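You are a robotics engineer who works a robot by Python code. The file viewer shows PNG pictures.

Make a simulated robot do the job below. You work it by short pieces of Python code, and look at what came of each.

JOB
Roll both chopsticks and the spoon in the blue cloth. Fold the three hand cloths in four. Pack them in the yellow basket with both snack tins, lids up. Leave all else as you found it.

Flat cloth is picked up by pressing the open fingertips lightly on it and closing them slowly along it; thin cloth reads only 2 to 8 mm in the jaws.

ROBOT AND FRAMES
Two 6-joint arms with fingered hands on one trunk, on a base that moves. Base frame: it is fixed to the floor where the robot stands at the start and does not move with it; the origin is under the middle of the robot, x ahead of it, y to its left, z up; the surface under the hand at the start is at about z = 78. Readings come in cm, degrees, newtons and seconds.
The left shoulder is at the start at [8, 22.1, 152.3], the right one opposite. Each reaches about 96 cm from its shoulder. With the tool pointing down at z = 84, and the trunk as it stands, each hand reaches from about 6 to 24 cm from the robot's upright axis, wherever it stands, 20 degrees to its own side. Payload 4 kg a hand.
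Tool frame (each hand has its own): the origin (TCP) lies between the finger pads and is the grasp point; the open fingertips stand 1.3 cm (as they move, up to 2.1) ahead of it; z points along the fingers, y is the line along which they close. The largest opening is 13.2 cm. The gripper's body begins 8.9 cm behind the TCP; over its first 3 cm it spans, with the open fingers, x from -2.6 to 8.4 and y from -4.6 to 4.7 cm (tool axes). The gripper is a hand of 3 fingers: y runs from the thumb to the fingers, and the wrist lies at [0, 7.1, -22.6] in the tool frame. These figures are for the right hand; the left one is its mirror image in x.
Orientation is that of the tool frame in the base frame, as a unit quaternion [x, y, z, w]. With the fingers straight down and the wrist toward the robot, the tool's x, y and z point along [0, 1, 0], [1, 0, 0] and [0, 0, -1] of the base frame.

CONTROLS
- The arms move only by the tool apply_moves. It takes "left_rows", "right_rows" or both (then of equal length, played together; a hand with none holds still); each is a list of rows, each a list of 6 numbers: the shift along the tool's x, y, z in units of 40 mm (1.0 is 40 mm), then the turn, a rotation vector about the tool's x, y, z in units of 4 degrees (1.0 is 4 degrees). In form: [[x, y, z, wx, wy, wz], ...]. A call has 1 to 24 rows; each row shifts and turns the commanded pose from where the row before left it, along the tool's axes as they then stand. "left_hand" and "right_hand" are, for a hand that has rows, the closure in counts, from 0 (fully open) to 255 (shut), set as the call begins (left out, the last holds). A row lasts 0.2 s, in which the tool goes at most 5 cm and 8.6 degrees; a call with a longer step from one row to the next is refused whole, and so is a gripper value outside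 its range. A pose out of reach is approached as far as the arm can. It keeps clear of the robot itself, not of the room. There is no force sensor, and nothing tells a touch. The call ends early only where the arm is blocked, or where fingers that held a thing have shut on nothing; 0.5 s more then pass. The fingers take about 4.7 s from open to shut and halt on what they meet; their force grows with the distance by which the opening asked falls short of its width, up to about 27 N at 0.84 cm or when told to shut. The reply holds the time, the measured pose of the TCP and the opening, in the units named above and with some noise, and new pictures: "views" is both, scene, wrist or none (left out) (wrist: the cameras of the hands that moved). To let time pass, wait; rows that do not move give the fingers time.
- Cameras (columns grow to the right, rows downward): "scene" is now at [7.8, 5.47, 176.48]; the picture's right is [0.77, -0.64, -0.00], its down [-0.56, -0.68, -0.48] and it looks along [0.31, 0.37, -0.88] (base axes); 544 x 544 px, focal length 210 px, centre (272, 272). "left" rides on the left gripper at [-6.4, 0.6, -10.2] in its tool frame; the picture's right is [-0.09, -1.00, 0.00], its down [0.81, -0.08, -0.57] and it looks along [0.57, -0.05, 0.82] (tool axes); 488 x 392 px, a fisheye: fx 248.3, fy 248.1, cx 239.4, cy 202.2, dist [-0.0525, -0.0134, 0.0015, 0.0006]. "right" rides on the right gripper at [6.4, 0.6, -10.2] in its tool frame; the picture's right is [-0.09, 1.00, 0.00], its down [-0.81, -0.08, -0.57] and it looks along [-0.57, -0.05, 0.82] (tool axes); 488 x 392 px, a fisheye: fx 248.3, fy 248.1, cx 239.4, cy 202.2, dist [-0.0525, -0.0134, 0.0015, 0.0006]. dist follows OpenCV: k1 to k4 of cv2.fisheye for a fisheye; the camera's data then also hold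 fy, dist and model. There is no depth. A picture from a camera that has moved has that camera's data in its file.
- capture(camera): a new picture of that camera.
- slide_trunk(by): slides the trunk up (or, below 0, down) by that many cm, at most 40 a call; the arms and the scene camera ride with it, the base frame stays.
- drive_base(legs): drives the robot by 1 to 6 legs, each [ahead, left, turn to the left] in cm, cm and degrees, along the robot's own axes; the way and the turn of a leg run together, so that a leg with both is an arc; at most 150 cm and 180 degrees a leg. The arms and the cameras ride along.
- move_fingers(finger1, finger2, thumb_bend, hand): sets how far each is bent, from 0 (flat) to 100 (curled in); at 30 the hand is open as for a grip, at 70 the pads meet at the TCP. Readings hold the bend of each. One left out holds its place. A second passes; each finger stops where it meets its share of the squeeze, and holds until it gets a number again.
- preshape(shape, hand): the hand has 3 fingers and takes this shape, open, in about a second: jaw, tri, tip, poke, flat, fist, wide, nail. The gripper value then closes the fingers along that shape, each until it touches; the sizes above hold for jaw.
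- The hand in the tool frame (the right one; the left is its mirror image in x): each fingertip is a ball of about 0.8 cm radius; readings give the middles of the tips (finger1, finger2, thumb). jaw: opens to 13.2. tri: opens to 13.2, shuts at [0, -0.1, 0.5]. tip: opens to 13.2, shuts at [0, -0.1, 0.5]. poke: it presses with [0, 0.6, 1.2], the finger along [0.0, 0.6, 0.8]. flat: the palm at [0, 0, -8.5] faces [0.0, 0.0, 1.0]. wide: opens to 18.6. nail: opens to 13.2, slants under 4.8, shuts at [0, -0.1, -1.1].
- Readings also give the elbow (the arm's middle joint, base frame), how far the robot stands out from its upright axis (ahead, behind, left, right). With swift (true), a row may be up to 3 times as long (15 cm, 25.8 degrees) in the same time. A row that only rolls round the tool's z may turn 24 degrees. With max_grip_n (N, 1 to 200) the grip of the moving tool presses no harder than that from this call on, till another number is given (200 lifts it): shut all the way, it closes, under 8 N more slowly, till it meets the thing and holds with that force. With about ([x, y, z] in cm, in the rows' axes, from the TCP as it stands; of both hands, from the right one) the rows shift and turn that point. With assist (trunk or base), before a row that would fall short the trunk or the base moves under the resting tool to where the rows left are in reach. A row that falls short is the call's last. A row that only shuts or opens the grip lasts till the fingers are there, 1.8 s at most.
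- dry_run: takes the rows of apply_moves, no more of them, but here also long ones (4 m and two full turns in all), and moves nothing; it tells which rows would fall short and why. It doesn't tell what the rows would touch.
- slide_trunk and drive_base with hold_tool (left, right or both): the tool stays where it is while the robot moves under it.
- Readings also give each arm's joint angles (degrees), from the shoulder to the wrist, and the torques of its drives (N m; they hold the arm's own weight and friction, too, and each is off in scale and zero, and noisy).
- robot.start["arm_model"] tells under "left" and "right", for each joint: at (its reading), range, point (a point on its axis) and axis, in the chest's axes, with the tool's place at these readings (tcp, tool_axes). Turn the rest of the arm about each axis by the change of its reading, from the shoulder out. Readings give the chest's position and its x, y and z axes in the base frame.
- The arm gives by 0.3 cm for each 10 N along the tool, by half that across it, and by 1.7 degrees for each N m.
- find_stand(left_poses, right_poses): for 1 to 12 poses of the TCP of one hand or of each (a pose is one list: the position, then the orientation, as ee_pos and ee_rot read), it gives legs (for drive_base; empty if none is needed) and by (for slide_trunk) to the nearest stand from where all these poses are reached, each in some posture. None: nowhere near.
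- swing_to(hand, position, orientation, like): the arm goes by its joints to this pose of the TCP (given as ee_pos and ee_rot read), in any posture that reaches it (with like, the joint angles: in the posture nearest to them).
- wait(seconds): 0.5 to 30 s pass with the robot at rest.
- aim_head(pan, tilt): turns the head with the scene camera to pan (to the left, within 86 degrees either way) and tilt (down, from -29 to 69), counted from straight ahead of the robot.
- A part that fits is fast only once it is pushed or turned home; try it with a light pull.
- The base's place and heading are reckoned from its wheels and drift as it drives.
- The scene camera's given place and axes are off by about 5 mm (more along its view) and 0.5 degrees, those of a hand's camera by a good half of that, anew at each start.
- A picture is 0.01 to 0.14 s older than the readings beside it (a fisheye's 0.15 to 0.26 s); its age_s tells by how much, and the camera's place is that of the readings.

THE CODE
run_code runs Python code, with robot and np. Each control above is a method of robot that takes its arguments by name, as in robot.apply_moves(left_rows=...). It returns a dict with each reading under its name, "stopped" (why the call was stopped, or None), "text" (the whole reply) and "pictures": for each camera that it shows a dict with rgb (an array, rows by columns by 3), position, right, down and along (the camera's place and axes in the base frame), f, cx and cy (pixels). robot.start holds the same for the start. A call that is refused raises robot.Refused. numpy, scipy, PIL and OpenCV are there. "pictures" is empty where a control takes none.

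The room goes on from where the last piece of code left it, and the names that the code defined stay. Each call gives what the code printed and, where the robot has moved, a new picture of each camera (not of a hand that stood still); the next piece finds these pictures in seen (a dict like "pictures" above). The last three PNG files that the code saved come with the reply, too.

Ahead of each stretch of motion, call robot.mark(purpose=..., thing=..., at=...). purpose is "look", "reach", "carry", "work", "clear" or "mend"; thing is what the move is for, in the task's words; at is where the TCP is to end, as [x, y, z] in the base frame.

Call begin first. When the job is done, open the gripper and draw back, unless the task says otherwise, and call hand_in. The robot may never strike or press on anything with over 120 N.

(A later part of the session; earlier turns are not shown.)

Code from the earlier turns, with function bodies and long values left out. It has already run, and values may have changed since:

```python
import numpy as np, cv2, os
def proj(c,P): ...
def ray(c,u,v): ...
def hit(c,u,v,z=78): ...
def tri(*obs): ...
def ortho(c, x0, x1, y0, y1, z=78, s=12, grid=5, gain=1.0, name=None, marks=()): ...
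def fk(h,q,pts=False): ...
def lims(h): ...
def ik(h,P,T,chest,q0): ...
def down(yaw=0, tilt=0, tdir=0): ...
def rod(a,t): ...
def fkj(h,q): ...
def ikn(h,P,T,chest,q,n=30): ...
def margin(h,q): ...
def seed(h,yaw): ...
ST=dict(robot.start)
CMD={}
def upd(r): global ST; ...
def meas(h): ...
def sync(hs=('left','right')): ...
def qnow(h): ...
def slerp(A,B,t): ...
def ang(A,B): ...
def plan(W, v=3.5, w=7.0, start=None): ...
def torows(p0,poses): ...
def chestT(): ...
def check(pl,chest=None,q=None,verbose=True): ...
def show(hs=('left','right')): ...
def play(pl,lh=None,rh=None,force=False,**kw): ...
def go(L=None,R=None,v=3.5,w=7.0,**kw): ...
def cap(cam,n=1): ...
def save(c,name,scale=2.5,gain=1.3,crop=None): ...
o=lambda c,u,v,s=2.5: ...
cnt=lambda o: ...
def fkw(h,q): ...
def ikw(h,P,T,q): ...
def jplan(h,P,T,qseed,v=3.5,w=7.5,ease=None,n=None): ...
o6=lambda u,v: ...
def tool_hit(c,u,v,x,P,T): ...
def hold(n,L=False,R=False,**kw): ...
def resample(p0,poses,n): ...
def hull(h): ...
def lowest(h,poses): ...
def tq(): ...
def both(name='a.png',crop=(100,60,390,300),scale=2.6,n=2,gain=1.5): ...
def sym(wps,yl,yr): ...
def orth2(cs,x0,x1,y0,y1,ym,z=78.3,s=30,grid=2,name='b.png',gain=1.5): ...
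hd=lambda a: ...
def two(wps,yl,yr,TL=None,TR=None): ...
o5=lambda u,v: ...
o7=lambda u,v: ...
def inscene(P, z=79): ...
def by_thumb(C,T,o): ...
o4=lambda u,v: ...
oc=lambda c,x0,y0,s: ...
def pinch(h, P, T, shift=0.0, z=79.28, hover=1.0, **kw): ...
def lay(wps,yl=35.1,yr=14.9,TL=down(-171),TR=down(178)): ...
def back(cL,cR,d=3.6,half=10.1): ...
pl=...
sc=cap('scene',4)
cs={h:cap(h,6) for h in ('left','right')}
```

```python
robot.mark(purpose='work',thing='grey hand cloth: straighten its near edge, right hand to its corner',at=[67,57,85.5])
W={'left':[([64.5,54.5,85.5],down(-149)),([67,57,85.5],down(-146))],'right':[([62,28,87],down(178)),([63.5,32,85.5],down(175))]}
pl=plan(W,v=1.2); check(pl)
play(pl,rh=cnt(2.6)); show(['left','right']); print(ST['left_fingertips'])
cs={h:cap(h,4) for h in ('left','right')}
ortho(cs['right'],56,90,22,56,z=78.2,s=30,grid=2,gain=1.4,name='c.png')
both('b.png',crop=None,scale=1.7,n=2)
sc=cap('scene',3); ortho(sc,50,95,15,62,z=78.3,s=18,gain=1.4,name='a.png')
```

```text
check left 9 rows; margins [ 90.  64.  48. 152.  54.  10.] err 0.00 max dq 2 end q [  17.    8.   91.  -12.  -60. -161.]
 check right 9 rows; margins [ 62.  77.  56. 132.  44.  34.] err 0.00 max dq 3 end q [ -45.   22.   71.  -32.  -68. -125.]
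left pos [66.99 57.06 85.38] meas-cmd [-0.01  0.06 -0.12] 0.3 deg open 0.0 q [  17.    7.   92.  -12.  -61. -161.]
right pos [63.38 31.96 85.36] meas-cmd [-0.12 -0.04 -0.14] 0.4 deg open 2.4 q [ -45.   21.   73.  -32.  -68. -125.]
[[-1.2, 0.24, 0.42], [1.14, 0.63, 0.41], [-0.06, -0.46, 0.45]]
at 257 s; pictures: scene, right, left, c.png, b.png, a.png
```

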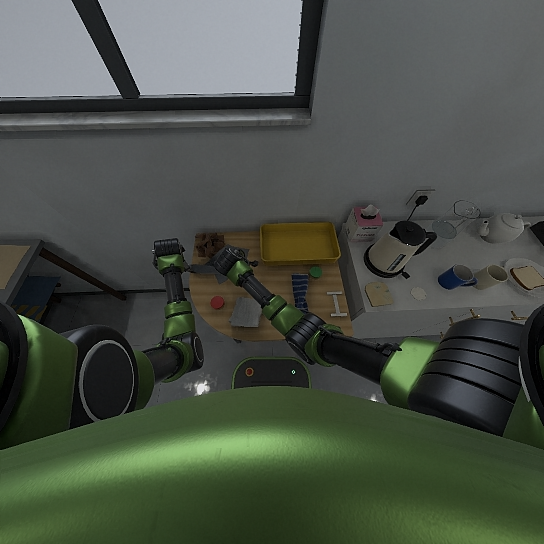

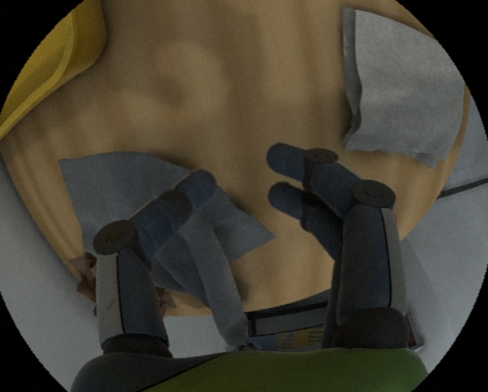

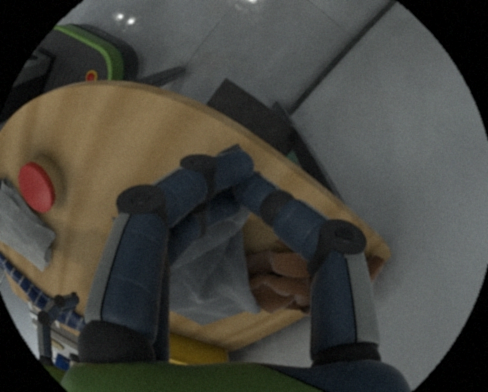

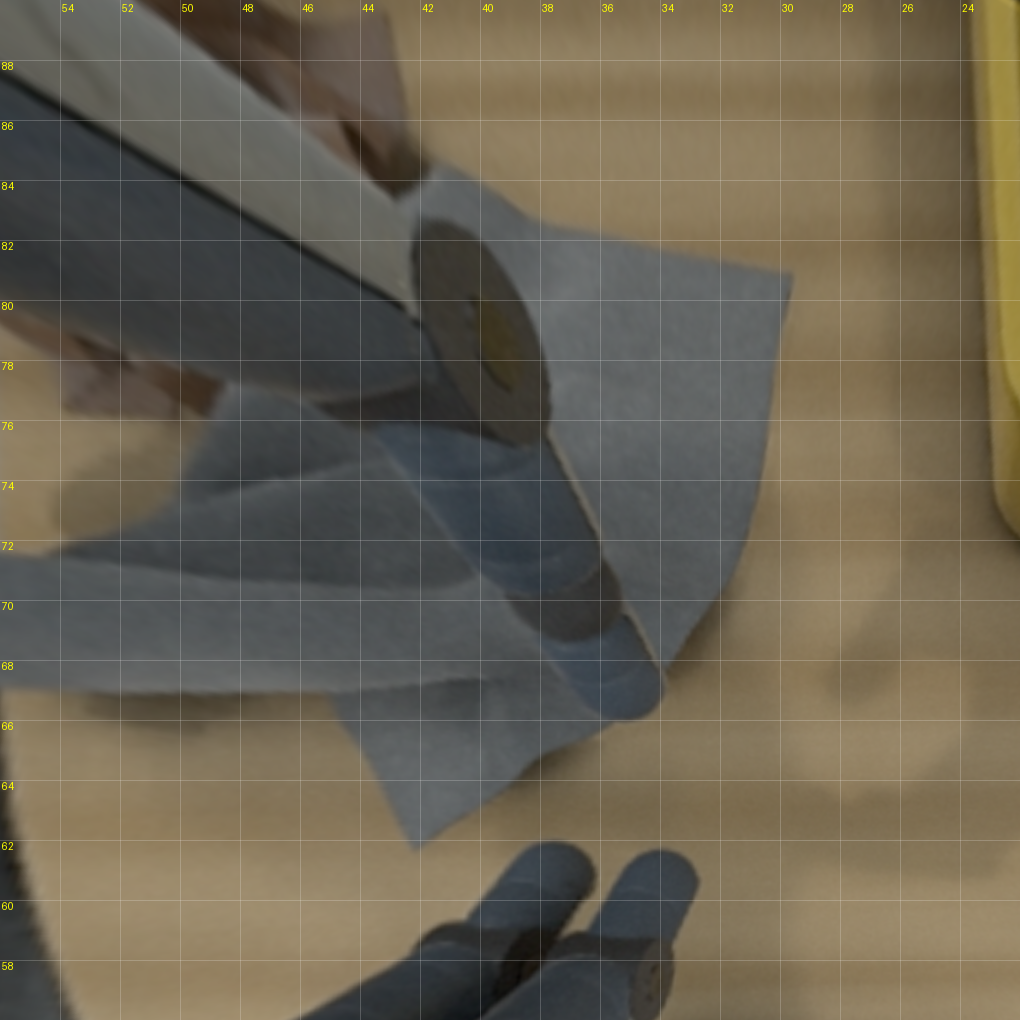

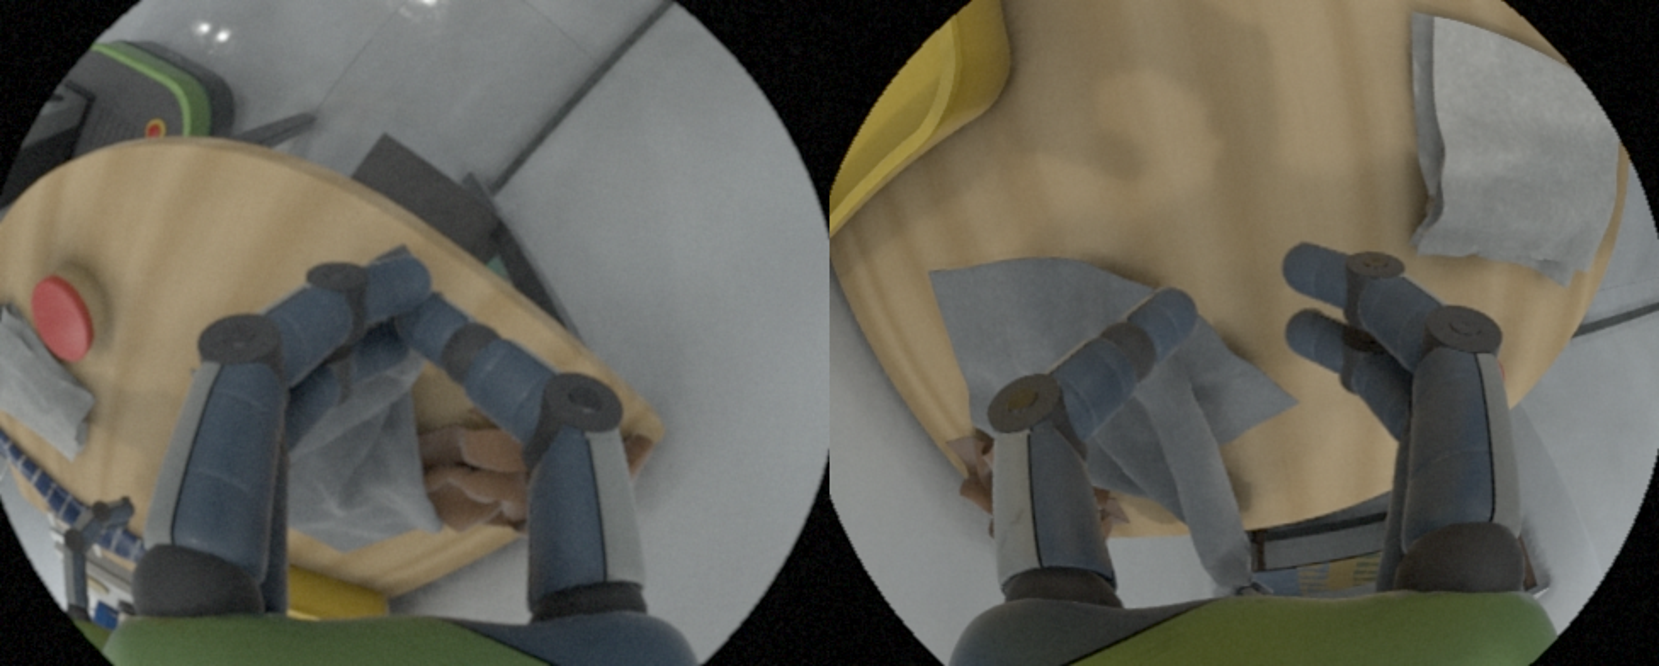

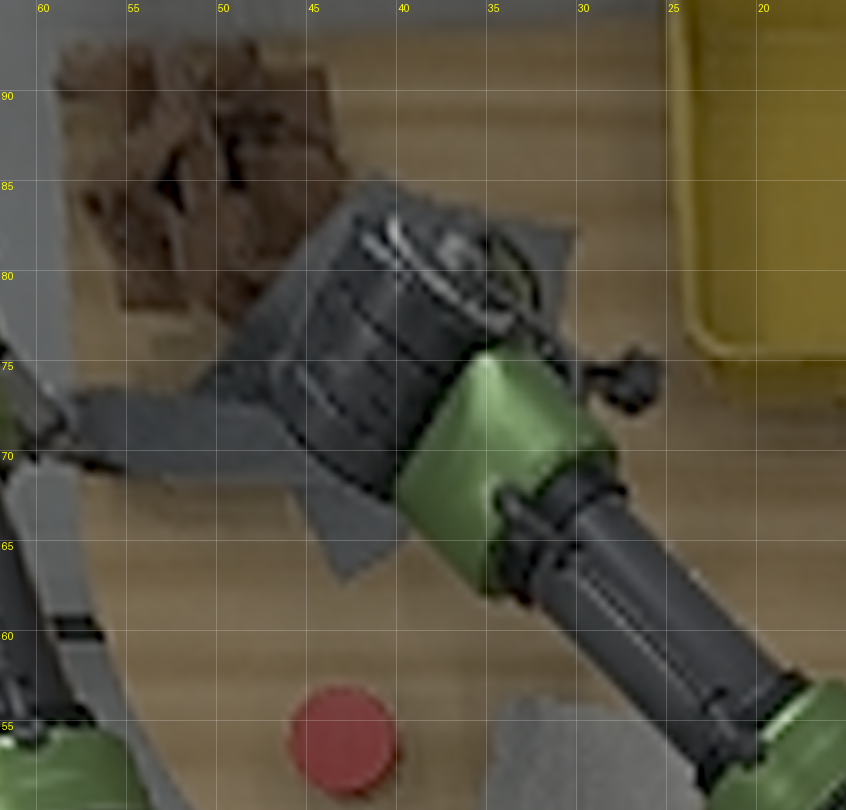

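```python
def skel(h,P,T,q=None):
    q,e=ikw(h,P,T,qnow(h) if q is None else q); c,A=chestT(); p,t,ps,ax=fkj(h,q)
    ps=[c+A@x for x in ps]; P=np.array(P,float); Wp=P+T@[0,7.1,-22.6]
    segs={'fore':(ps[3],ps[4]),'wrist':(ps[4],Wp),'body':(Wp,P+T@[0,2,-11]),'fing':(P+T@[0,0,-9],P)}
    return q,e,segs
def segd(a,b):
    t=np.linspace(0,1,25)[:,None]; A=a[0]+(a[1]-a[0])*t; B=b[0]+(b[1]-b[0])*t
    return np.linalg.norm(A[:,None]-B[None],axis=2).min()
def clr(L,R):
    ql,el,sl=skel('left',*L); qr,er,sr=skel('right',*R)
    d=sorted((round(segd(sl[a],sr[b]),1),a,b) for a in sl for b in sr)[:3]
    print('qL',ql.round(),'m',margin('left',ql).min().round(),'e%.1f'%el,'qR',qr.round(),'m',margin('right',qr).min().round(),'e%.1f'%er,d)
print(skel('left',*CMD['left'])[2]); print(skel('right',*CMD['right'])[2])
clr(CMD['left'],CMD['right'])
clr(([54,35.1,100],down(-171)),([54,14.9,100],down(178)))
for L in [([75,53,89],down(-146)),([75,53,89],down(-146,20,70)),([73,55,87],down(-146,25,90)),([73,55,87],down(-146,25,70))]:
    for y in (165,145,125):
        print(y,end=' '); clr(L,([65,41.3,79.3],down(y)))
```

```text
{'fore': (array([ 39.15317612,  46.28259855, 104.56487376]), array([ 61.13707038,  53.03010415, 108.06255217])), 'wrist': (array([ 61.13707038,  53.03010415, 108.06255217]), array([ 61.11383323,  53.02973039, 108.1       ])), 'body': (array([ 61.11383323,  53.02973039, 108.1       ]), array([65.34192485, 55.88161419, 96.5       ])), 'fing': (array([67. , 57. , 94.5]), array([67. , 57. , 85.5]))}
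{'fore': (array([ 39.95481946,  16.28410349, 106.72524149]), array([ 56.45637415,  32.61875308, 108.0597071 ])), 'wrist': (array([ 56.45637415,  32.61875308, 108.0597071 ]), array([ 56.42701764,  32.61880577, 108.1       ])), 'body': (array([ 56.42701764,  32.61880577, 108.1       ]), array([61.5076106 , 32.17431149, 96.5       ])), 'fing': (array([63.5, 32. , 94.5]), array([63.5, 32. , 85.5]))}
qL [  17.    8.   91.  -12.  -60. -161.] m 11.0 e0.0 qR [ -45.   22.   71.  -32.  -68. -125.] m 47.0 e0.0 [(np.float64(18.2), 'fore', 'body'), (np.float64(18.2), 'fore', 'fore'), (np.float64(18.2), 'fore', 'wrist')]
qL [ -13.   -9.  135.  -14.  -88. -162.] m 10.0 e0.0 qR [ -35.   -1.  126.  -23.  -92. -151.] m 21.0 e0.0 [(np.float64(18.8), 'body', 'body'), (np.float64(18.8), 'body', 'fore'), (np.float64(18.8), 'body', 'wrist')]
165 qL [  10.   19.   81.  -17.  -64. -154.] m 18.0 e0.0 qR [-51.  50.  12. -46. -53. -89.] m 10.0 e2.9 [(np.float64(7.9), 'fore', 'fore'), (np.float64(8.0), 'fore', 'wrist'), (np.float64(8.3), 'fore', 'body')]
145 qL [  10.   19.   81.  -17.  -64. -154.] m 18.0 e0.0 qR [-51.  41.  32. -39. -74. -83.] m 30.0 e3.7 [(np.float64(6.5), 'fore', 'fore'), (np.float64(6.5), 'fore', 'wrist'), (np.float64(7.8), 'fore', 'body')]
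125 qL [  10.   19.   81.  -17.  -64. -154.] m 18.0 e0.0 qR [-51.  42.  32. -36. -87. -68.] m 28.0 e5.6 [(np.float64(5.7), 'fore', 'fore'), (np.float64(5.7), 'fore', 'wrist'), (np.float64(8.0), 'fore', 'body')]
165 qL [  18.   27.   71.    3.  -71. -160.] m 12.0 e0.0 qR [-51.  50.  12. -46. -53. -89.] m 10.0 e2.9 [(np.float64(11.8), 'fore', 'body'), (np.float64(11.8), 'fore', 'fore'), (np.float64(11.8), 'fore', 'wrist')]
145 qL [  18.   27.   71.    3.  -71. -160.] m 12.0 e0.0 qR [-51.  41.  32. -39. -74. -83.] m 30.0 e3.7 [(np.float64(10.5), 'fore', 'wrist'), (np.float64(10.6), 'fore', 'fore'), (np.float64(10.7), 'fore', 'body')]
125 qL [  18.   27.   71.    3.  -71. -160.] m 12.0 e0.0 qR [-51.  42.  32. -36. -87. -68.] m 28.0 e5.6 [(np.float64(9.8), 'fore', 'wrist'), (np.float64(10.0), 'fore', 'fore'), (np.float64(10.2), 'fore', 'body')]
165 qL [  24.   21.   74.   13.  -66. -164.] m 8.0 e0.0 qR [-51.  50.  12. -46. -53. -89.] m 10.0 e2.9 [(np.float64(14.0), 'fore', 'body'), (np.float64(14.0), 'fore', 'wrist'), (np.float64(14.2), 'fore', 'fore')]
145 qL [  24.   21.   74.   13.  -66. -164.] m 8.0 e0.0 qR [-51.  41.  32. -39. -74. -83.] m 30.0 e3.7 [(np.float64(12.6), 'fore', 'body'), (np.float64(12.6), 'fore', 'wrist'), (np.float64(13.4), 'fore', 'fore')]
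125 qL [  24.   21.   74.   13.  -66. -164.] m 8.0 e0.0 qR [-51.  42.  32. -36. -87. -68.] m 28.0 e5.6 [(np.float64(11.9), 'fore', 'body'), (np.float64(11.9), 'fore', 'wrist'), (np.float64(13.1), 'fore', 'fore')]
165 qL [  22.   27.   67.    9.  -71. -164.] m 8.0 e0.0 qR [-51.  50.  12. -46. -53. -89.] m 10.0 e2.9 [(np.float64(13.4), 'fore', 'body'), (np.float64(13.4), 'fore', 'wrist'), (np.float64(13.6), 'fore', 'fore')]
145 qL [  22.   27.   67.    9.  -71. -164.] m 8.0 e0.0 qR [-51.  41.  32. -39. -74. -83.] m 30.0 e3.7 [(np.float64(12.1), 'fore', 'body'), (np.float64(12.1), 'fore', 'wrist'), (np.float64(12.6), 'fore', 'fore')]
125 qL [  22.   27.   67.    9.  -71. -164.] m 8.0 e0.0 qR [-51.  42.  32. -36. -87. -68.] m 28.0 e5.6 [(np.float64(11.4), 'fore', 'body'), (np.float64(11.4), 'fore', 'wrist'), (np.float64(12.2), 'fore', 'fore')]
at 257 s; pictures: none, as the robot has not moved
```

```python
print(ST['stands out'],ST['robot x, y, heading'],ST['trunk travel left (down, up)'])
ortho(cs['left'],-10,110,-10,110,z=1,s=8,grid=10,gain=1.4,name='a.png')
ortho(sc,-10,110,-10,110,z=1,s=8,grid=10,gain=1.6,name='b.png')
save(cs['left'],'c.png',scale=4,crop=(50,10,380,200))
```

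```text
[60.0, 29.0, 46.0, 32.0] [11.92, 18.74, -0.4] [-68.5, 15.5]
at 257 s; pictures: a.png, b.png, c.png
```

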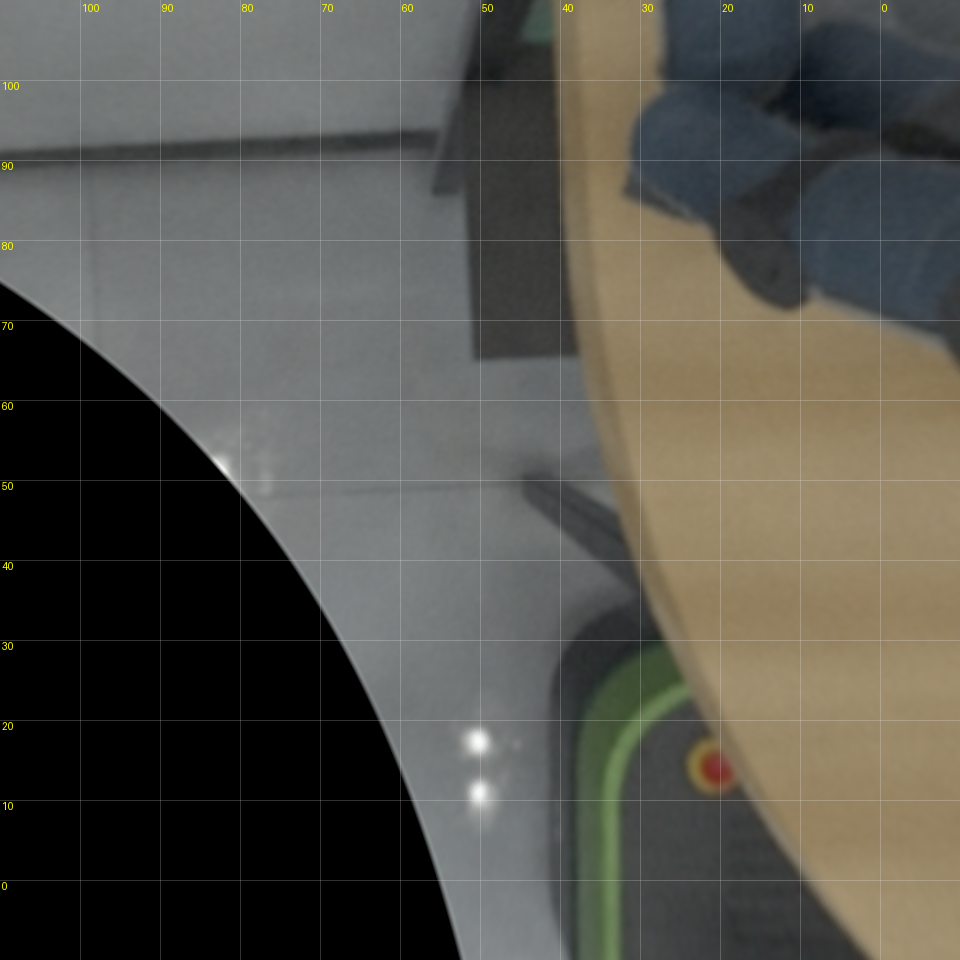

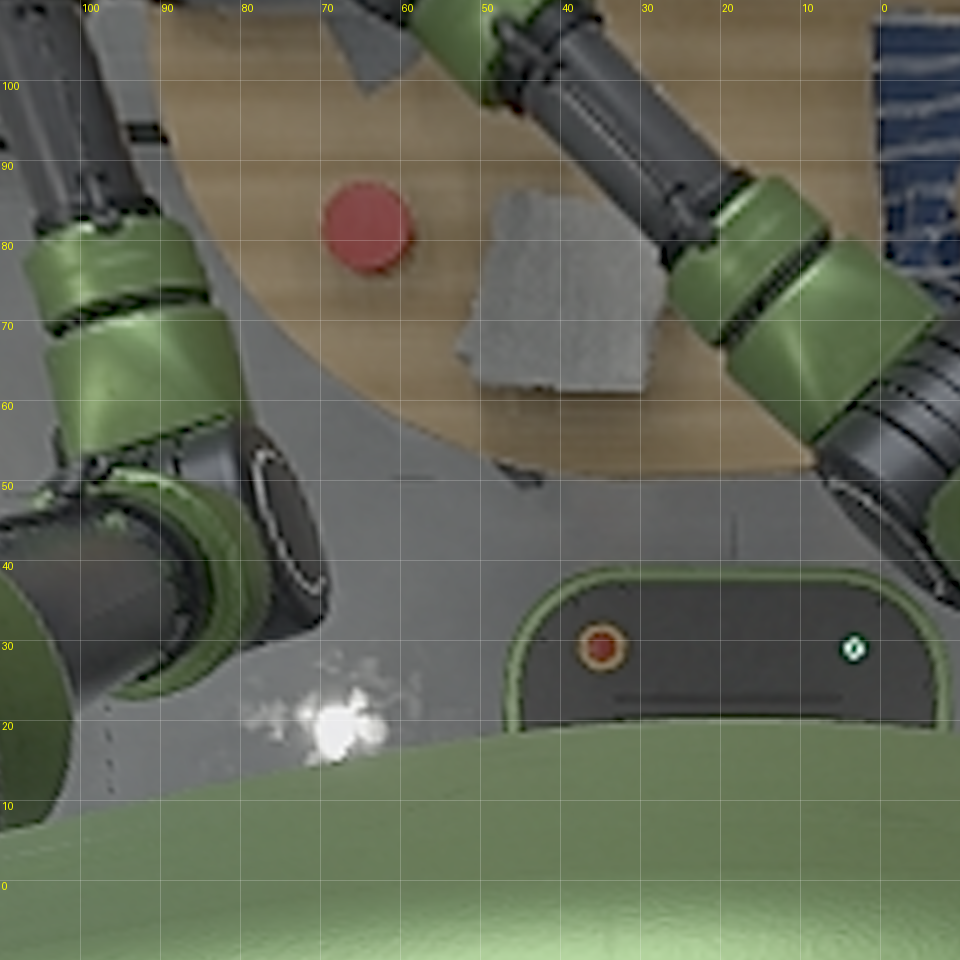

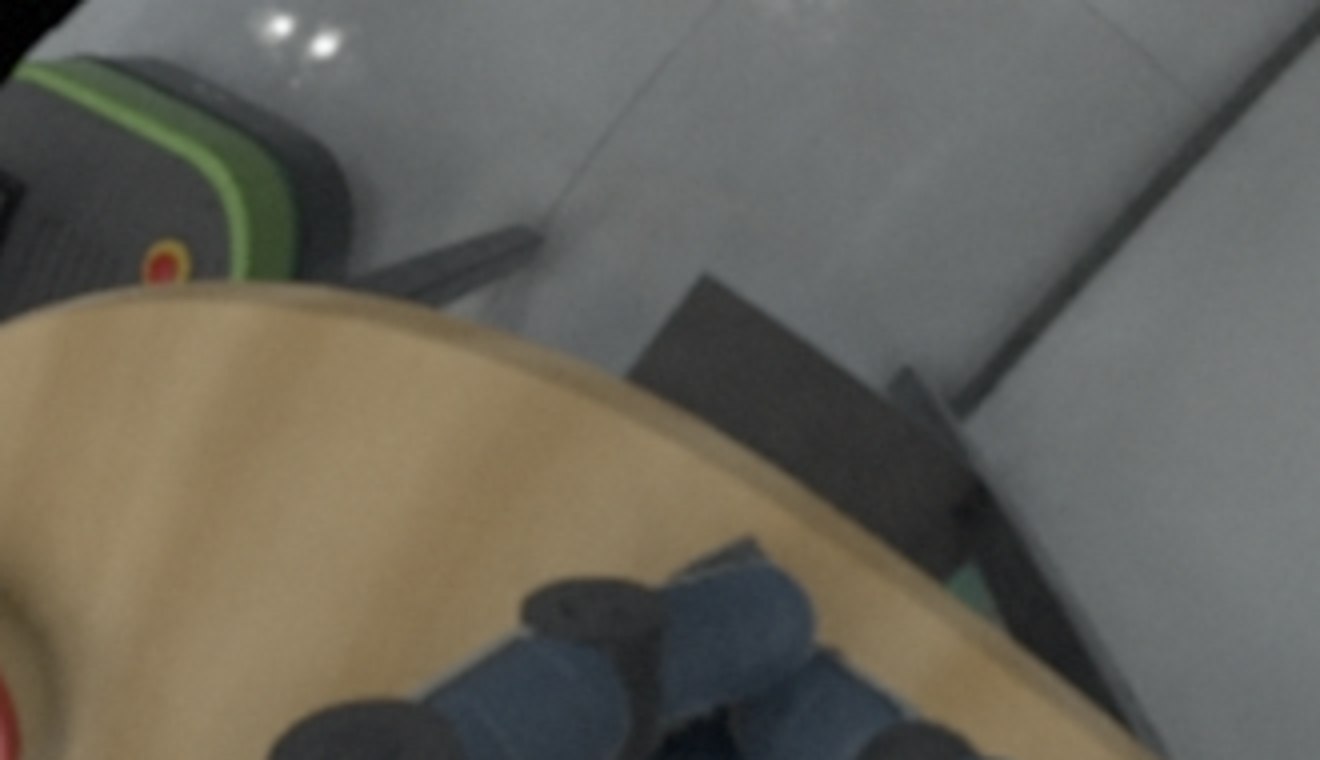

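```python
import contextlib
@contextlib.contextmanager
def chest_at(d):
    old=list(ST['chest position']); ST['chest position']=list(np.array(old)+d)
    try: yield
    finally: ST['chest position']=old
for d in ([0,10,0],[0,12,0],[2,10,0]):
  with chest_at(np.array(d)):
    print('--',d)
    for L in [([72,55,87],down(-150,25,90)),([72,55,87],down(-160,30,90))]:
        for y in (170,150,130):
            print(y,end=' '); clr(L,([65,41.3,79.3],down(y)))
    print('fold'); clr(([55,37.1,104],down(-178)),([55,16.9,104],down(178))); clr(([70,37.1,90],down(-178)),([70,16.9,90],down(178))); clr(([59,37.1,80],down(-178)),([59,16.9,80],down(178)))
```

```text
-- [0, 10, 0]
170 qL [  14.   14.   84.   10.  -66. -157.] m 15.0 e0.0 qR [ -44.   26.   55.  -37.  -60. -114.] m 53.0 e0.0 [(np.float64(15.4), 'fing', 'fing'), (np.float64(16.4), 'fing', 'body'), (np.float64(17.3), 'fore', 'body')]
150 qL [  14.   14.   84.   10.  -66. -157.] m 15.0 e0.0 qR [-45.  31.  46. -41. -70. -93.] m 44.0 e0.0 [(np.float64(15.4), 'fing', 'fing'), (np.float64(15.4), 'fore', 'body'), (np.float64(15.4), 'fore', 'fore')]
130 qL [  14.   14.   84.   10.  -66. -157.] m 15.0 e0.0 qR [-45.  39.  33. -41. -79. -74.] m 31.0 e0.0 [(np.float64(14.1), 'fore', 'body'), (np.float64(14.1), 'fore', 'wrist'), (np.float64(14.2), 'fore', 'fore')]
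170 qL [  17.   15.   81.   24.  -64. -171.] m 1.0 e0.0 qR [ -44.   26.   55.  -37.  -60. -114.] m 53.0 e0.0 [(np.float64(15.4), 'fing', 'fing'), (np.float64(16.4), 'fing', 'body'), (np.float64(19.1), 'fore', 'body')]
150 qL [  17.   15.   81.   24.  -64. -171.] m 1.0 e0.0 qR [-45.  31.  46. -41. -70. -93.] m 44.0 e0.0 [(np.float64(15.4), 'fing', 'fing'), (np.float64(15.8), 'fing', 'body'), (np.float64(17.2), 'fore', 'body')]
130 qL [  17.   15.   81.   24.  -64. -171.] m 1.0 e0.0 qR [-45.  39.  33. -41. -79. -74.] m 31.0 e0.0 [(np.float64(15.1), 'fing', 'body'), (np.float64(15.4), 'fing', 'fing'), (np.float64(16.0), 'fore', 'body')]
fold
qL [ -25.   -0.  134.  -17.  -97. -160.] m 12.0 e0.0 qR [ -21.   -1.  135.  -15.  -96. -163.] m 9.0 e0.0 [(np.float64(19.7), 'body', 'body'), (np.float64(19.7), 'body', 'fore'), (np.float64(19.7), 'body', 'wrist')]
qL [ -17.   11.   94.  -13.  -67. -160.] m 12.0 e0.0 qR [ -14.   11.   95.  -11.  -67. -163.] m 9.0 e0.0 [(np.float64(19.7), 'body', 'body'), (np.float64(19.7), 'body', 'fore'), (np.float64(19.7), 'body', 'wrist')]
qL [ -23.   -5.   96.  -19.  -55. -149.] m 23.0 e0.0 qR [ -19.   -6.   97.  -16.  -54. -154.] m 18.0 e0.0 [(np.float64(19.7), 'body', 'body'), (np.float64(19.7), 'body', 'fore'), (np.float64(19.7), 'body', 'wrist')]
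-- [0, 12, 0]
170 qL [  11.   14.   85.    9.  -65. -155.] m 17.0 e0.0 qR [ -42.   23.   59.  -36.  -60. -116.] m 55.0 e0.0 [(np.float64(15.4), 'fing', 'fing'), (np.float64(16.4), 'fing', 'body'), (np.float64(17.8), 'fore', 'body')]
150 qL [  11.   14.   85.    9.  -65. -155.] m 17.0 e0.0 qR [-43.  28.  52. -41. -71. -96.] m 44.0 e0.0 [(np.float64(15.4), 'fing', 'fing'), (np.float64(15.8), 'fing', 'body'), (np.float64(15.8), 'fore', 'body')]
130 qL [  11.   14.   85.    9.  -65. -155.] m 17.0 e0.0 qR [-44.  34.  41. -41. -81. -78.] m 34.0 e0.0 [(np.float64(14.5), 'fore', 'body'), (np.float64(14.5), 'fore', 'fore'), (np.float64(14.5), 'fore', 'wrist')]
170 qL [  15.   14.   82.   22.  -63. -169.] m 3.0 e0.0 qR [ -42.   23.   59.  -36.  -60. -116.] m 55.0 e0.0 [(np.float64(15.4), 'fing', 'fing'), (np.float64(16.4), 'fing', 'body'), (np.float64(19.6), 'fore', 'body')]
150 qL [  15.   14.   82.   22.  -63. -169.] m 3.0 e0.0 qR [-43.  28.  52. -41. -71. -96.] m 44.0 e0.0 [(np.float64(15.4), 'fing', 'fing'), (np.float64(15.8), 'fing', 'body'), (np.float64(17.7), 'fore', 'body')]
130 qL [  15.   14.   82.   22.  -63. -169.] m 3.0 e0.0 qR [-44.  34.  41. -41. -81. -78.] m 34.0 e0.0 [(np.float64(15.1), 'fing', 'body'), (np.float64(15.4), 'fing', 'fing'), (np.float64(16.4), 'fore', 'body')]
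fold
qL [ -29.    1.  132.  -19.  -97. -158.] m 14.0 e0.0 qR [ -18.   -2.  136.  -13.  -95. -166.] m 6.0 e0.0 [(np.float64(19.7), 'body', 'body'), (np.float64(19.7), 'body', 'fore'), (np.float64(19.7), 'body', 'wrist')]
qL [ -20.   12.   92.  -15.  -68. -157.] m 15.0 e0.0 qR [ -12.   10.   96.  -10.  -67. -166.] m 6.0 e0.0 [(np.float64(19.7), 'body', 'body'), (np.float64(19.7), 'body', 'fore'), (np.float64(19.7), 'body', 'wrist')]
qL [ -26.   -4.   95.  -21.  -56. -146.] m 26.0 e0.0 qR [ -16.   -7.   98.  -14.  -53. -158.] m 14.0 e0.0 [(np.float64(19.7), 'body', 'body'), (np.float64(19.7), 'body', 'fore'), (np.float64(19.7), 'body', 'wrist')]
-- [2, 10, 0]
170 qL [  14.   11.   88.   10.  -67. -158.] m 14.0 e0.0 qR [ -45.   23.   59.  -37.  -62. -113.] m 53.0 e0.0 [(np.float64(15.4), 'fing', 'fing'), (np.float64(16.4), 'fing', 'body'), (np.float64(17.1), 'fore', 'body')]
150 qL [  14.   11.   88.   10.  -67. -158.] m 14.0 e0.0 qR [-46.  28.  52. -41. -73. -94.] m 42.0 e0.0 [(np.float64(15.2), 'fore', 'body'), (np.float64(15.2), 'fore', 'fore'), (np.float64(15.2), 'fore', 'wrist')]
130 qL [  14.   11.   88.   10.  -67. -158.] m 14.0 e0.0 qR [-46.  34.  41. -40. -83. -76.] m 32.0 e0.0 [(np.float64(14.0), 'fore', 'body'), (np.float64(14.0), 'fore', 'fore'), (np.float64(14.0), 'fore', 'wrist')]
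170 qL [  18.   12.   85.   24.  -65. -171.] m 1.0 e0.0 qR [ -45.   23.   59.  -37.  -62. -113.] m 53.0 e0.0 [(np.float64(15.4), 'fing', 'fing'), (np.float64(16.4), 'fing', 'body'), (np.float64(18.9), 'fore', 'body')]
150 qL [  18.   12.   85.   24.  -65. -171.] m 1.0 e0.0 qR [-46.  28.  52. -41. -73. -94.] m 42.0 e0.0 [(np.float64(15.4), 'fing', 'fing'), (np.float64(15.8), 'fing', 'body'), (np.float64(17.0), 'fore', 'body')]
130 qL [  18.   12.   85.   24.  -65. -171.] m 1.0 e0.0 qR [-46.  34.  41. -40. -83. -76.] m 32.0 e0.0 [(np.float64(15.1), 'fing', 'body'), (np.float64(15.4), 'fing', 'fing'), (np.float64(15.8), 'fore', 'body')]
fold
qL [ -27.   -3.  136.  -18.  -97. -159.] m 11.0 e0.0 qR [ -23.   -4.  138.  -16.  -96. -162.] m 9.0 e0.0 [(np.float64(19.7), 'body', 'body'), (np.float64(19.7), 'body', 'fore'), (np.float64(19.7), 'body', 'wrist')]
qL [ -18.    9.   97.  -14.  -68. -159.] m 13.0 e0.0 qR [ -15.    8.   98.  -12.  -68. -162.] m 10.0 e0.0 [(np.float64(19.7), 'body', 'body'), (np.float64(19.7), 'body', 'fore'), (np.float64(19.7), 'body', 'wrist')]
qL [ -24.   -8.   99.  -20.  -56. -148.] m 24.0 e0.0 qR [ -20.   -9.  100.  -17.  -55. -153.] m 19.0 e0.0 [(np.float64(19.7), 'body', 'body'), (np.float64(19.7), 'body', 'fore'), (np.float64(19.7), 'body', 'wrist')]
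at 257 s; pictures: none, as the robot has not moved
```

```python
robot.mark(purpose='reach',thing='grey hand cloth: second corner, with the right hand',at=[63.5,42,85.5])
go(L=[([73.5,54,88.5],down(-147,24,85))],v=1.3,w=3.5)
T0=CMD['right']
r=upd(robot.drive_base(legs=[[0,10,0]],hold_tool='left'))
print(r['stopped'],r['robot x, y, heading'],r['chest position']); show(); print(ST['left_fingertips'])
sync()
cs={h:cap(h,4) for h in ('left','right')}
ortho(cs['right'],56,86,26,56,z=78.2,s=32,grid=2,gain=1.4,name='c.png')
both('b.png',crop=None,scale=1.7,n=2)
```

```text
None [11.92, 28.07, 0.0] [12.23, 28.42, 143.28]
left pos [73.45 53.86 88.43] meas-cmd [-0.05 -0.14 -0.07] 0.3 deg open 0.0 q [  11.   17.   83.    6.  -70. -151.]
right pos [63.39 41.86 85.42] meas-cmd [-0.11  9.86 -0.08] 0.5 deg open 2.4 q [ -45.   21.   73.  -32.  -69. -125.]
[[-1.2, 0.24, 0.42], [1.14, 0.63, 0.41], [-0.06, -0.46, 0.45]]
at 261 s; pictures: scene, right, left, c.png, b.png
```

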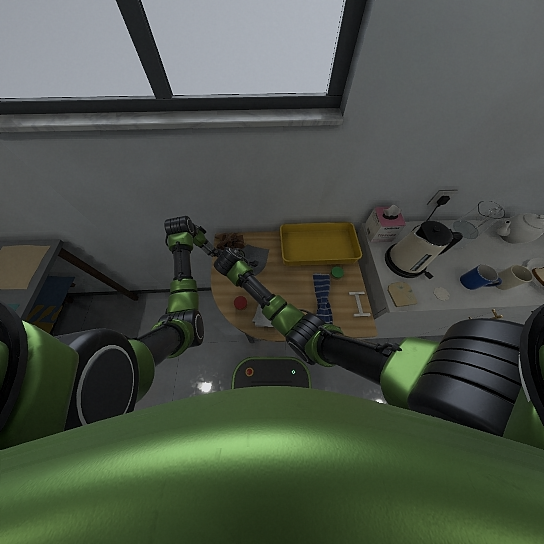

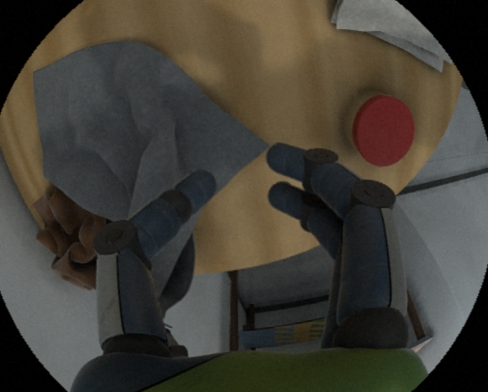

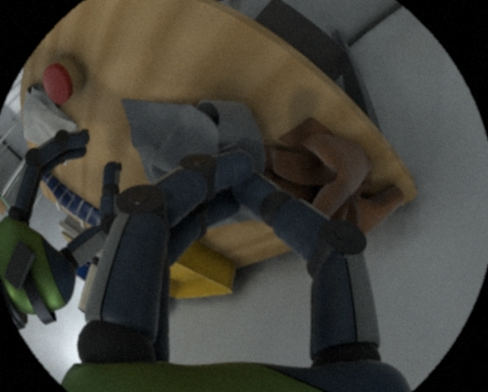

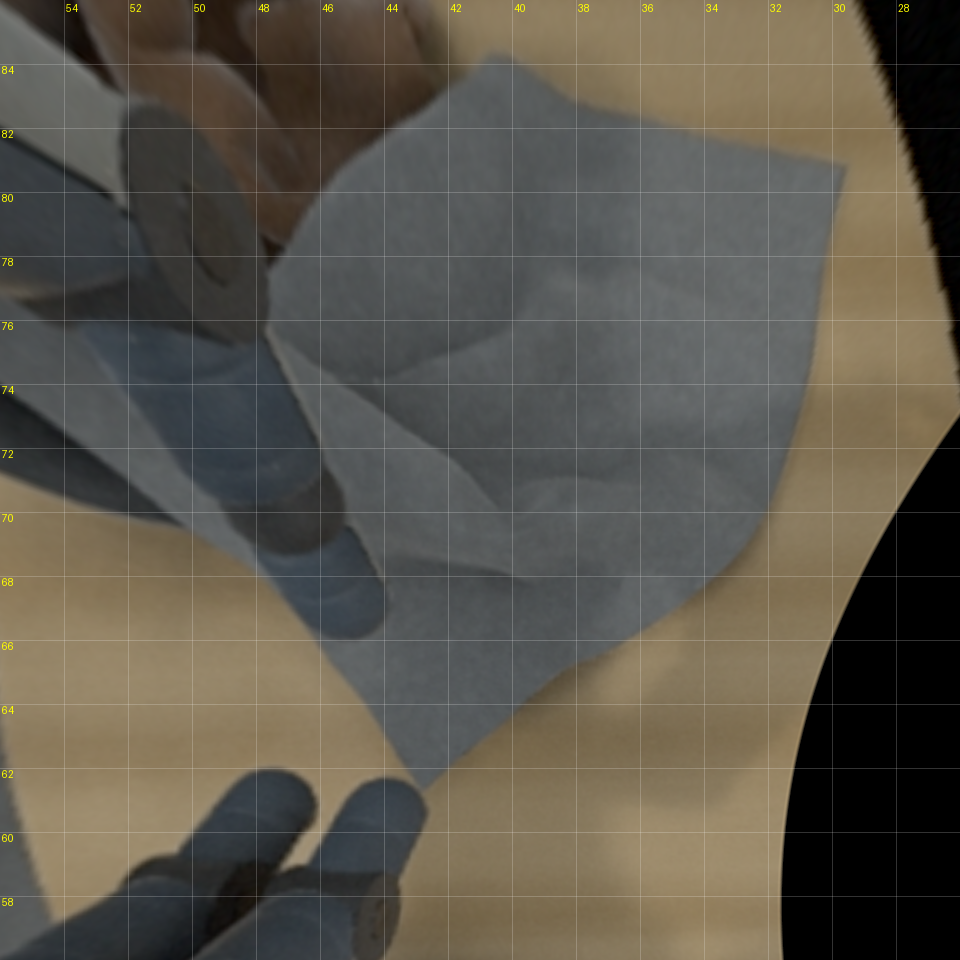

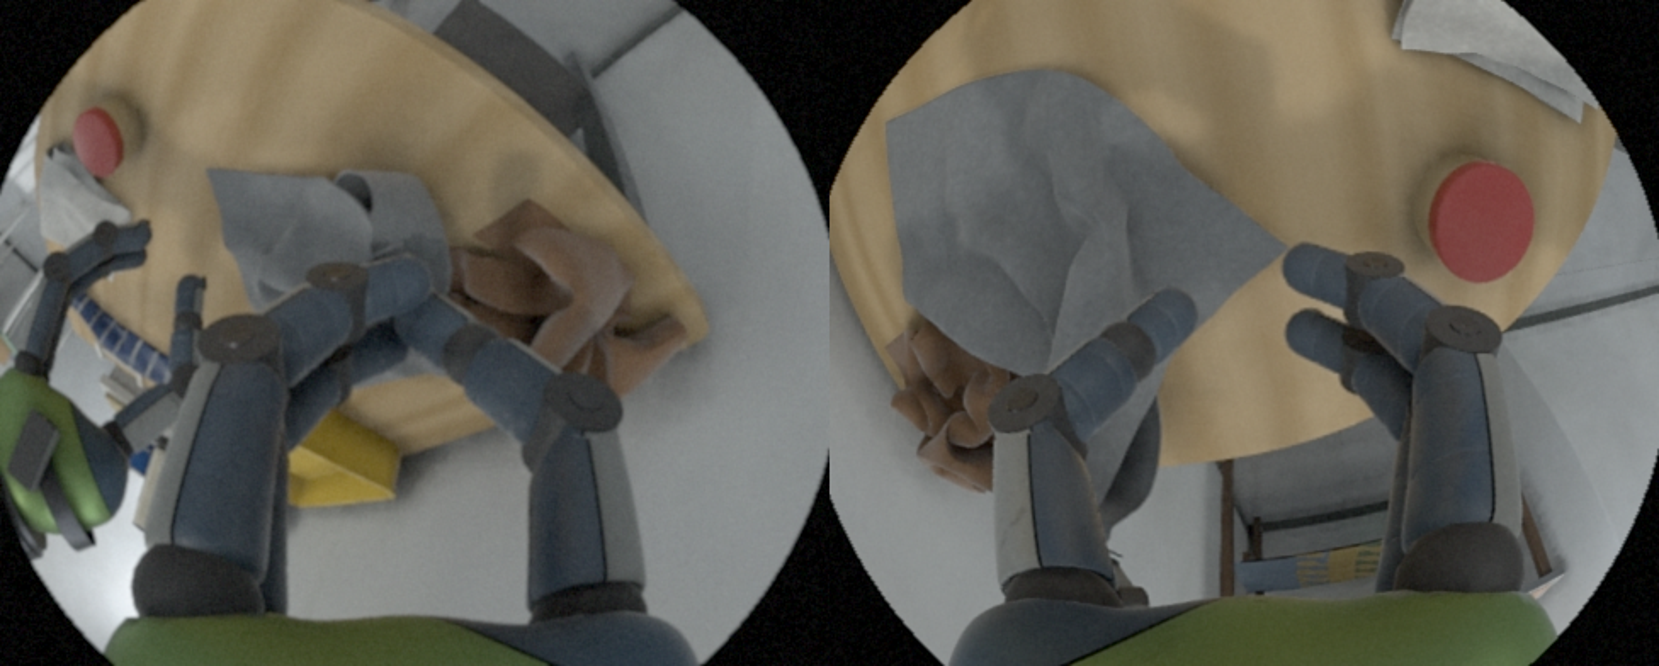

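```python
T=down(136); P=np.array([64.85,42.15,79.28])
clr(CMD['left'],(P,T))
robot.mark(purpose='reach',thing='grey hand cloth: second corner',at=P.tolist())
go(R=[([64.6,42.1,82.2],T)],v=2,w=7,rh=cnt(2.7))
pinch('right',P,T,shift=-1.1)
go(R=[(CMD['right'][0]+[0,0,3],T)],v=1.0)
print(ST['right_fingertips'],ST['right_opening'])
cs=both('b.png',crop=(60,40,430,340),scale=2.2,n=2)
```

```text
qL [  11.   18.   82.    6.  -70. -152.] m 20.0 e0.0 qR [-46.  38.  34. -41. -76. -79.] m 32.0 e0.0 [(np.float64(12.7), 'fore', 'body'), (np.float64(12.7), 'fore', 'wrist'), (np.float64(12.8), 'fore', 'fore')]
right pos [65.74 41.58 79.63] meas-cmd [0.1  0.19 0.35] 0.4 deg open 0.0 q [-45.  36.  38. -42. -77. -80.]
[[1.16, 0.81, 0.65], [-1.22, 0.6, 0.59], [-0.03, -0.68, 0.53]]
[[1.18, 0.72, 0.63], [-1.17, -0.04, 0.3], [-0.01, -0.39, 0.32]] 0.0
at 267 s; pictures: scene, right, b.png
```

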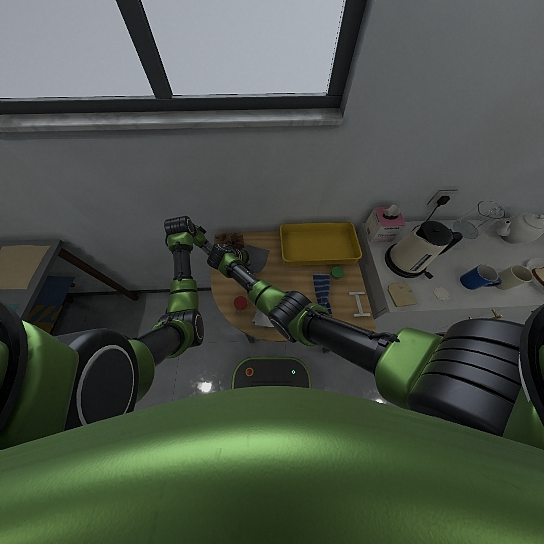

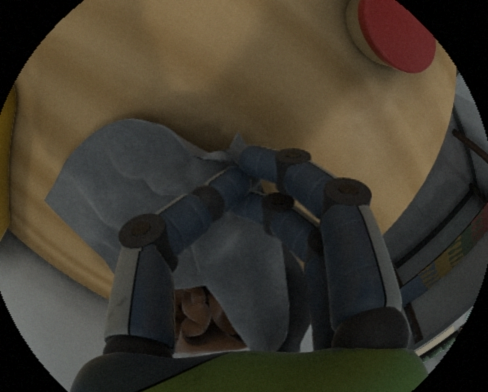

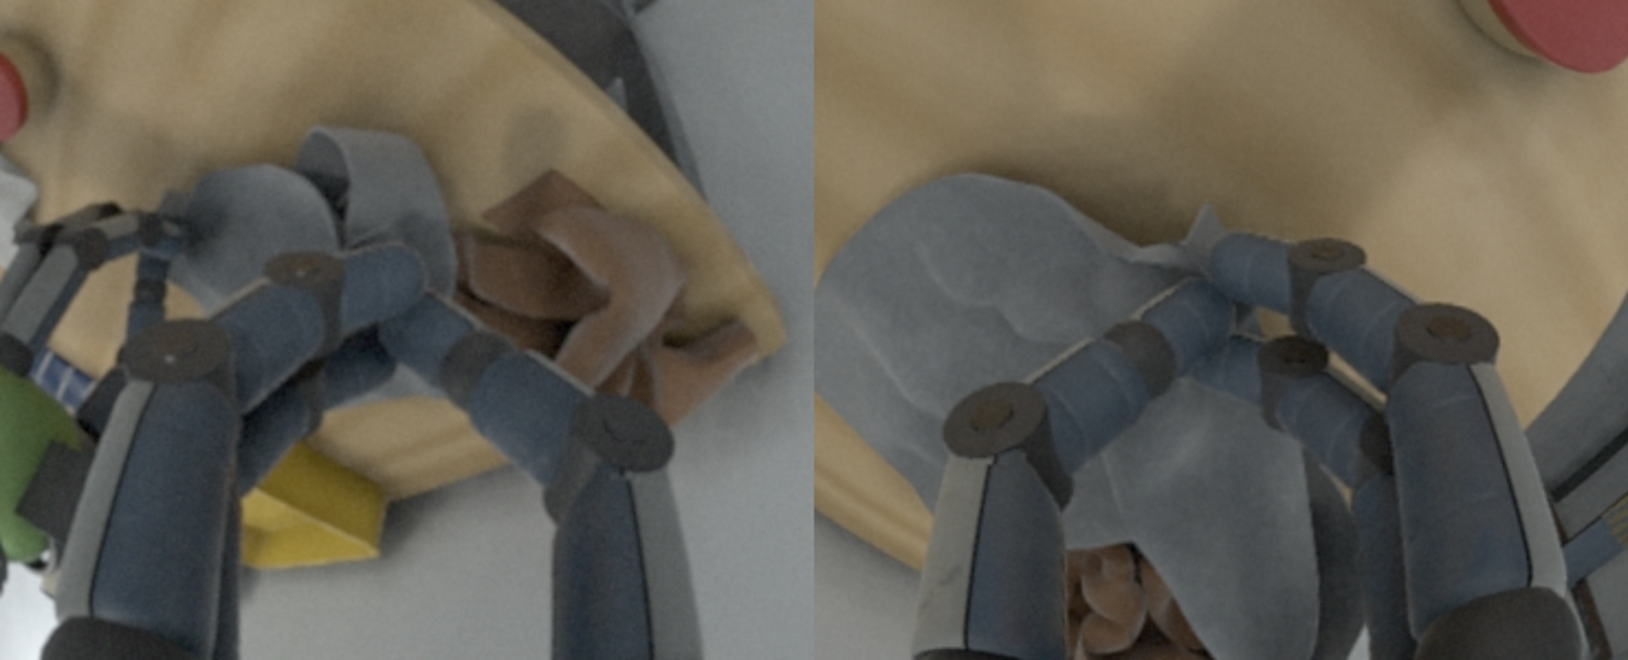

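```python
TL=down(-170); TR=down(178)
W={'left':[([72,53,93],down(-152,16,85)),([67,50,101],down(-162,5,85)),([60,47.2,104],TL)],
   'right':[([65,36,90],down(158)),([64,31.3,101],down(172)),([60,27.8,104],TR)]}
pl=plan(W,v=[1.8,2.0,1.8],w=5); check(pl)
for i in range(0,len(pl['left']),3): 
    clr(pl['left'][i],pl['right'][i]); print(np.linalg.norm(pl['left'][i][0]-pl['right'][i][0]).round(1))
p2=plan(lay([(57,101.8),(60.5,99.5),(72,90.8),(59,80.3)],47.6,27.4,TL,TR),start={h:pl[h][-1] for h in pl}); check({h:pl[h]+p2[h] for h in pl})
```

```text
check left 18 rows; margins [ 96.  69.  17. 153.  21.   5.] err 0.01 max dq 3 end q [  -7.    3.  130.  -11.  -94. -167.]
 check right 18 rows; margins [ 63.  78.  28. 124.  19.  18.] err 0.00 max dq 7 end q [ -34.   12.  119.  -22.  -96. -154.]
qL [  11.   17.   84.    5.  -71. -152.] m 20.0 e0.0 qR [-44.  31.  54. -40. -82. -91.] m 33.0 e0.0 [(np.float64(12.7), 'fore', 'body'), (np.float64(12.7), 'fore', 'wrist'), (np.float64(12.8), 'fore', 'fore')]
16.3
qL [   9.   16.   91.    1.  -74. -153.] m 19.0 e0.0 qR [ -42.   23.   72.  -38.  -82. -108.] m 33.0 e0.0 [(np.float64(14.7), 'fore', 'body'), (np.float64(14.7), 'fore', 'fore'), (np.float64(14.7), 'fore', 'wrist')]
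17.6
qL [   6.   14.   98.   -2.  -78. -155.] m 17.0 e0.0 qR [ -40.   19.   86.  -34.  -83. -123.] m 32.0 e0.0 [(np.float64(16.5), 'fore', 'body'), (np.float64(16.5), 'fore', 'fore'), (np.float64(16.5), 'fore', 'wrist')]
18.6
qL [   3.   12.  107.   -5.  -83. -158.] m 14.0 e0.0 qR [ -38.   17.   96.  -30.  -87. -134.] m 28.0 e0.0 [(np.float64(17.2), 'fore', 'body'), (np.float64(17.2), 'fore', 'fore'), (np.float64(17.2), 'fore', 'wrist')]
18.6
qL [  -0.   10.  115.   -8.  -88. -162.] m 10.0 e0.0 qR [ -35.   17.  105.  -26.  -91. -145.] m 24.0 e0.0 [(np.float64(17.6), 'fore', 'body'), (np.float64(17.6), 'fore', 'fore'), (np.float64(17.6), 'fore', 'wrist')]
18.9
qL [  -4.    6.  124.  -10.  -92. -165.] m 7.0 e0.0 qR [ -34.   14.  113.  -24.  -94. -150.] m 21.0 e0.0 [(np.float64(17.8), 'body', 'body'), (np.float64(17.8), 'body', 'fore'), (np.float64(17.8), 'body', 'wrist')]
19.2
 check left 32 rows; margins [ 96.  57.  14. 151.  21.   5.] err 0.01 max dq 7 end q [  -7.   -9.  100.  -13.  -54. -159.]
 check right 32 rows; margins [ 63.  67.  26. 124.  19.  18.] err 0.00 max dq 7 end q [ -34.    1.   90.  -26.  -60. -138.]
at 267 s; pictures: none, as the robot has not moved
```

```python
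robot.mark(purpose='work',thing='grey hand cloth: lift by two corners so it hangs open',at=[60,37.5,104])
play(pl); show(); print(ST['left_fingertips'],ST['right_fingertips'])
cs=both('b.png',crop=None,scale=1.7,n=3)
sc=cap('scene',3); save(sc,'a.png',scale=6,crop=(170,190,330,340))
```

```text
left pos [ 60.02  47.2  103.97] meas-cmd [ 0.02  0.   -0.03] 0.2 deg open 0.0 q [  -8.    3.  130.  -12.  -94. -167.]
right pos [ 60.01  27.78 103.95] meas-cmd [ 0.01 -0.02 -0.05] 0.2 deg open 0.0 q [ -34.   11.  119.  -22.  -96. -154.]
[[-1.2, 0.24, 0.42], [1.14, 0.63, 0.41], [0.01, -0.56, 0.33]] [[1.18, 0.72, 0.63], [-1.17, -0.04, 0.3], [-0.01, -0.39, 0.32]]
at 272 s; pictures: scene, right, left, b.png, a.png
```

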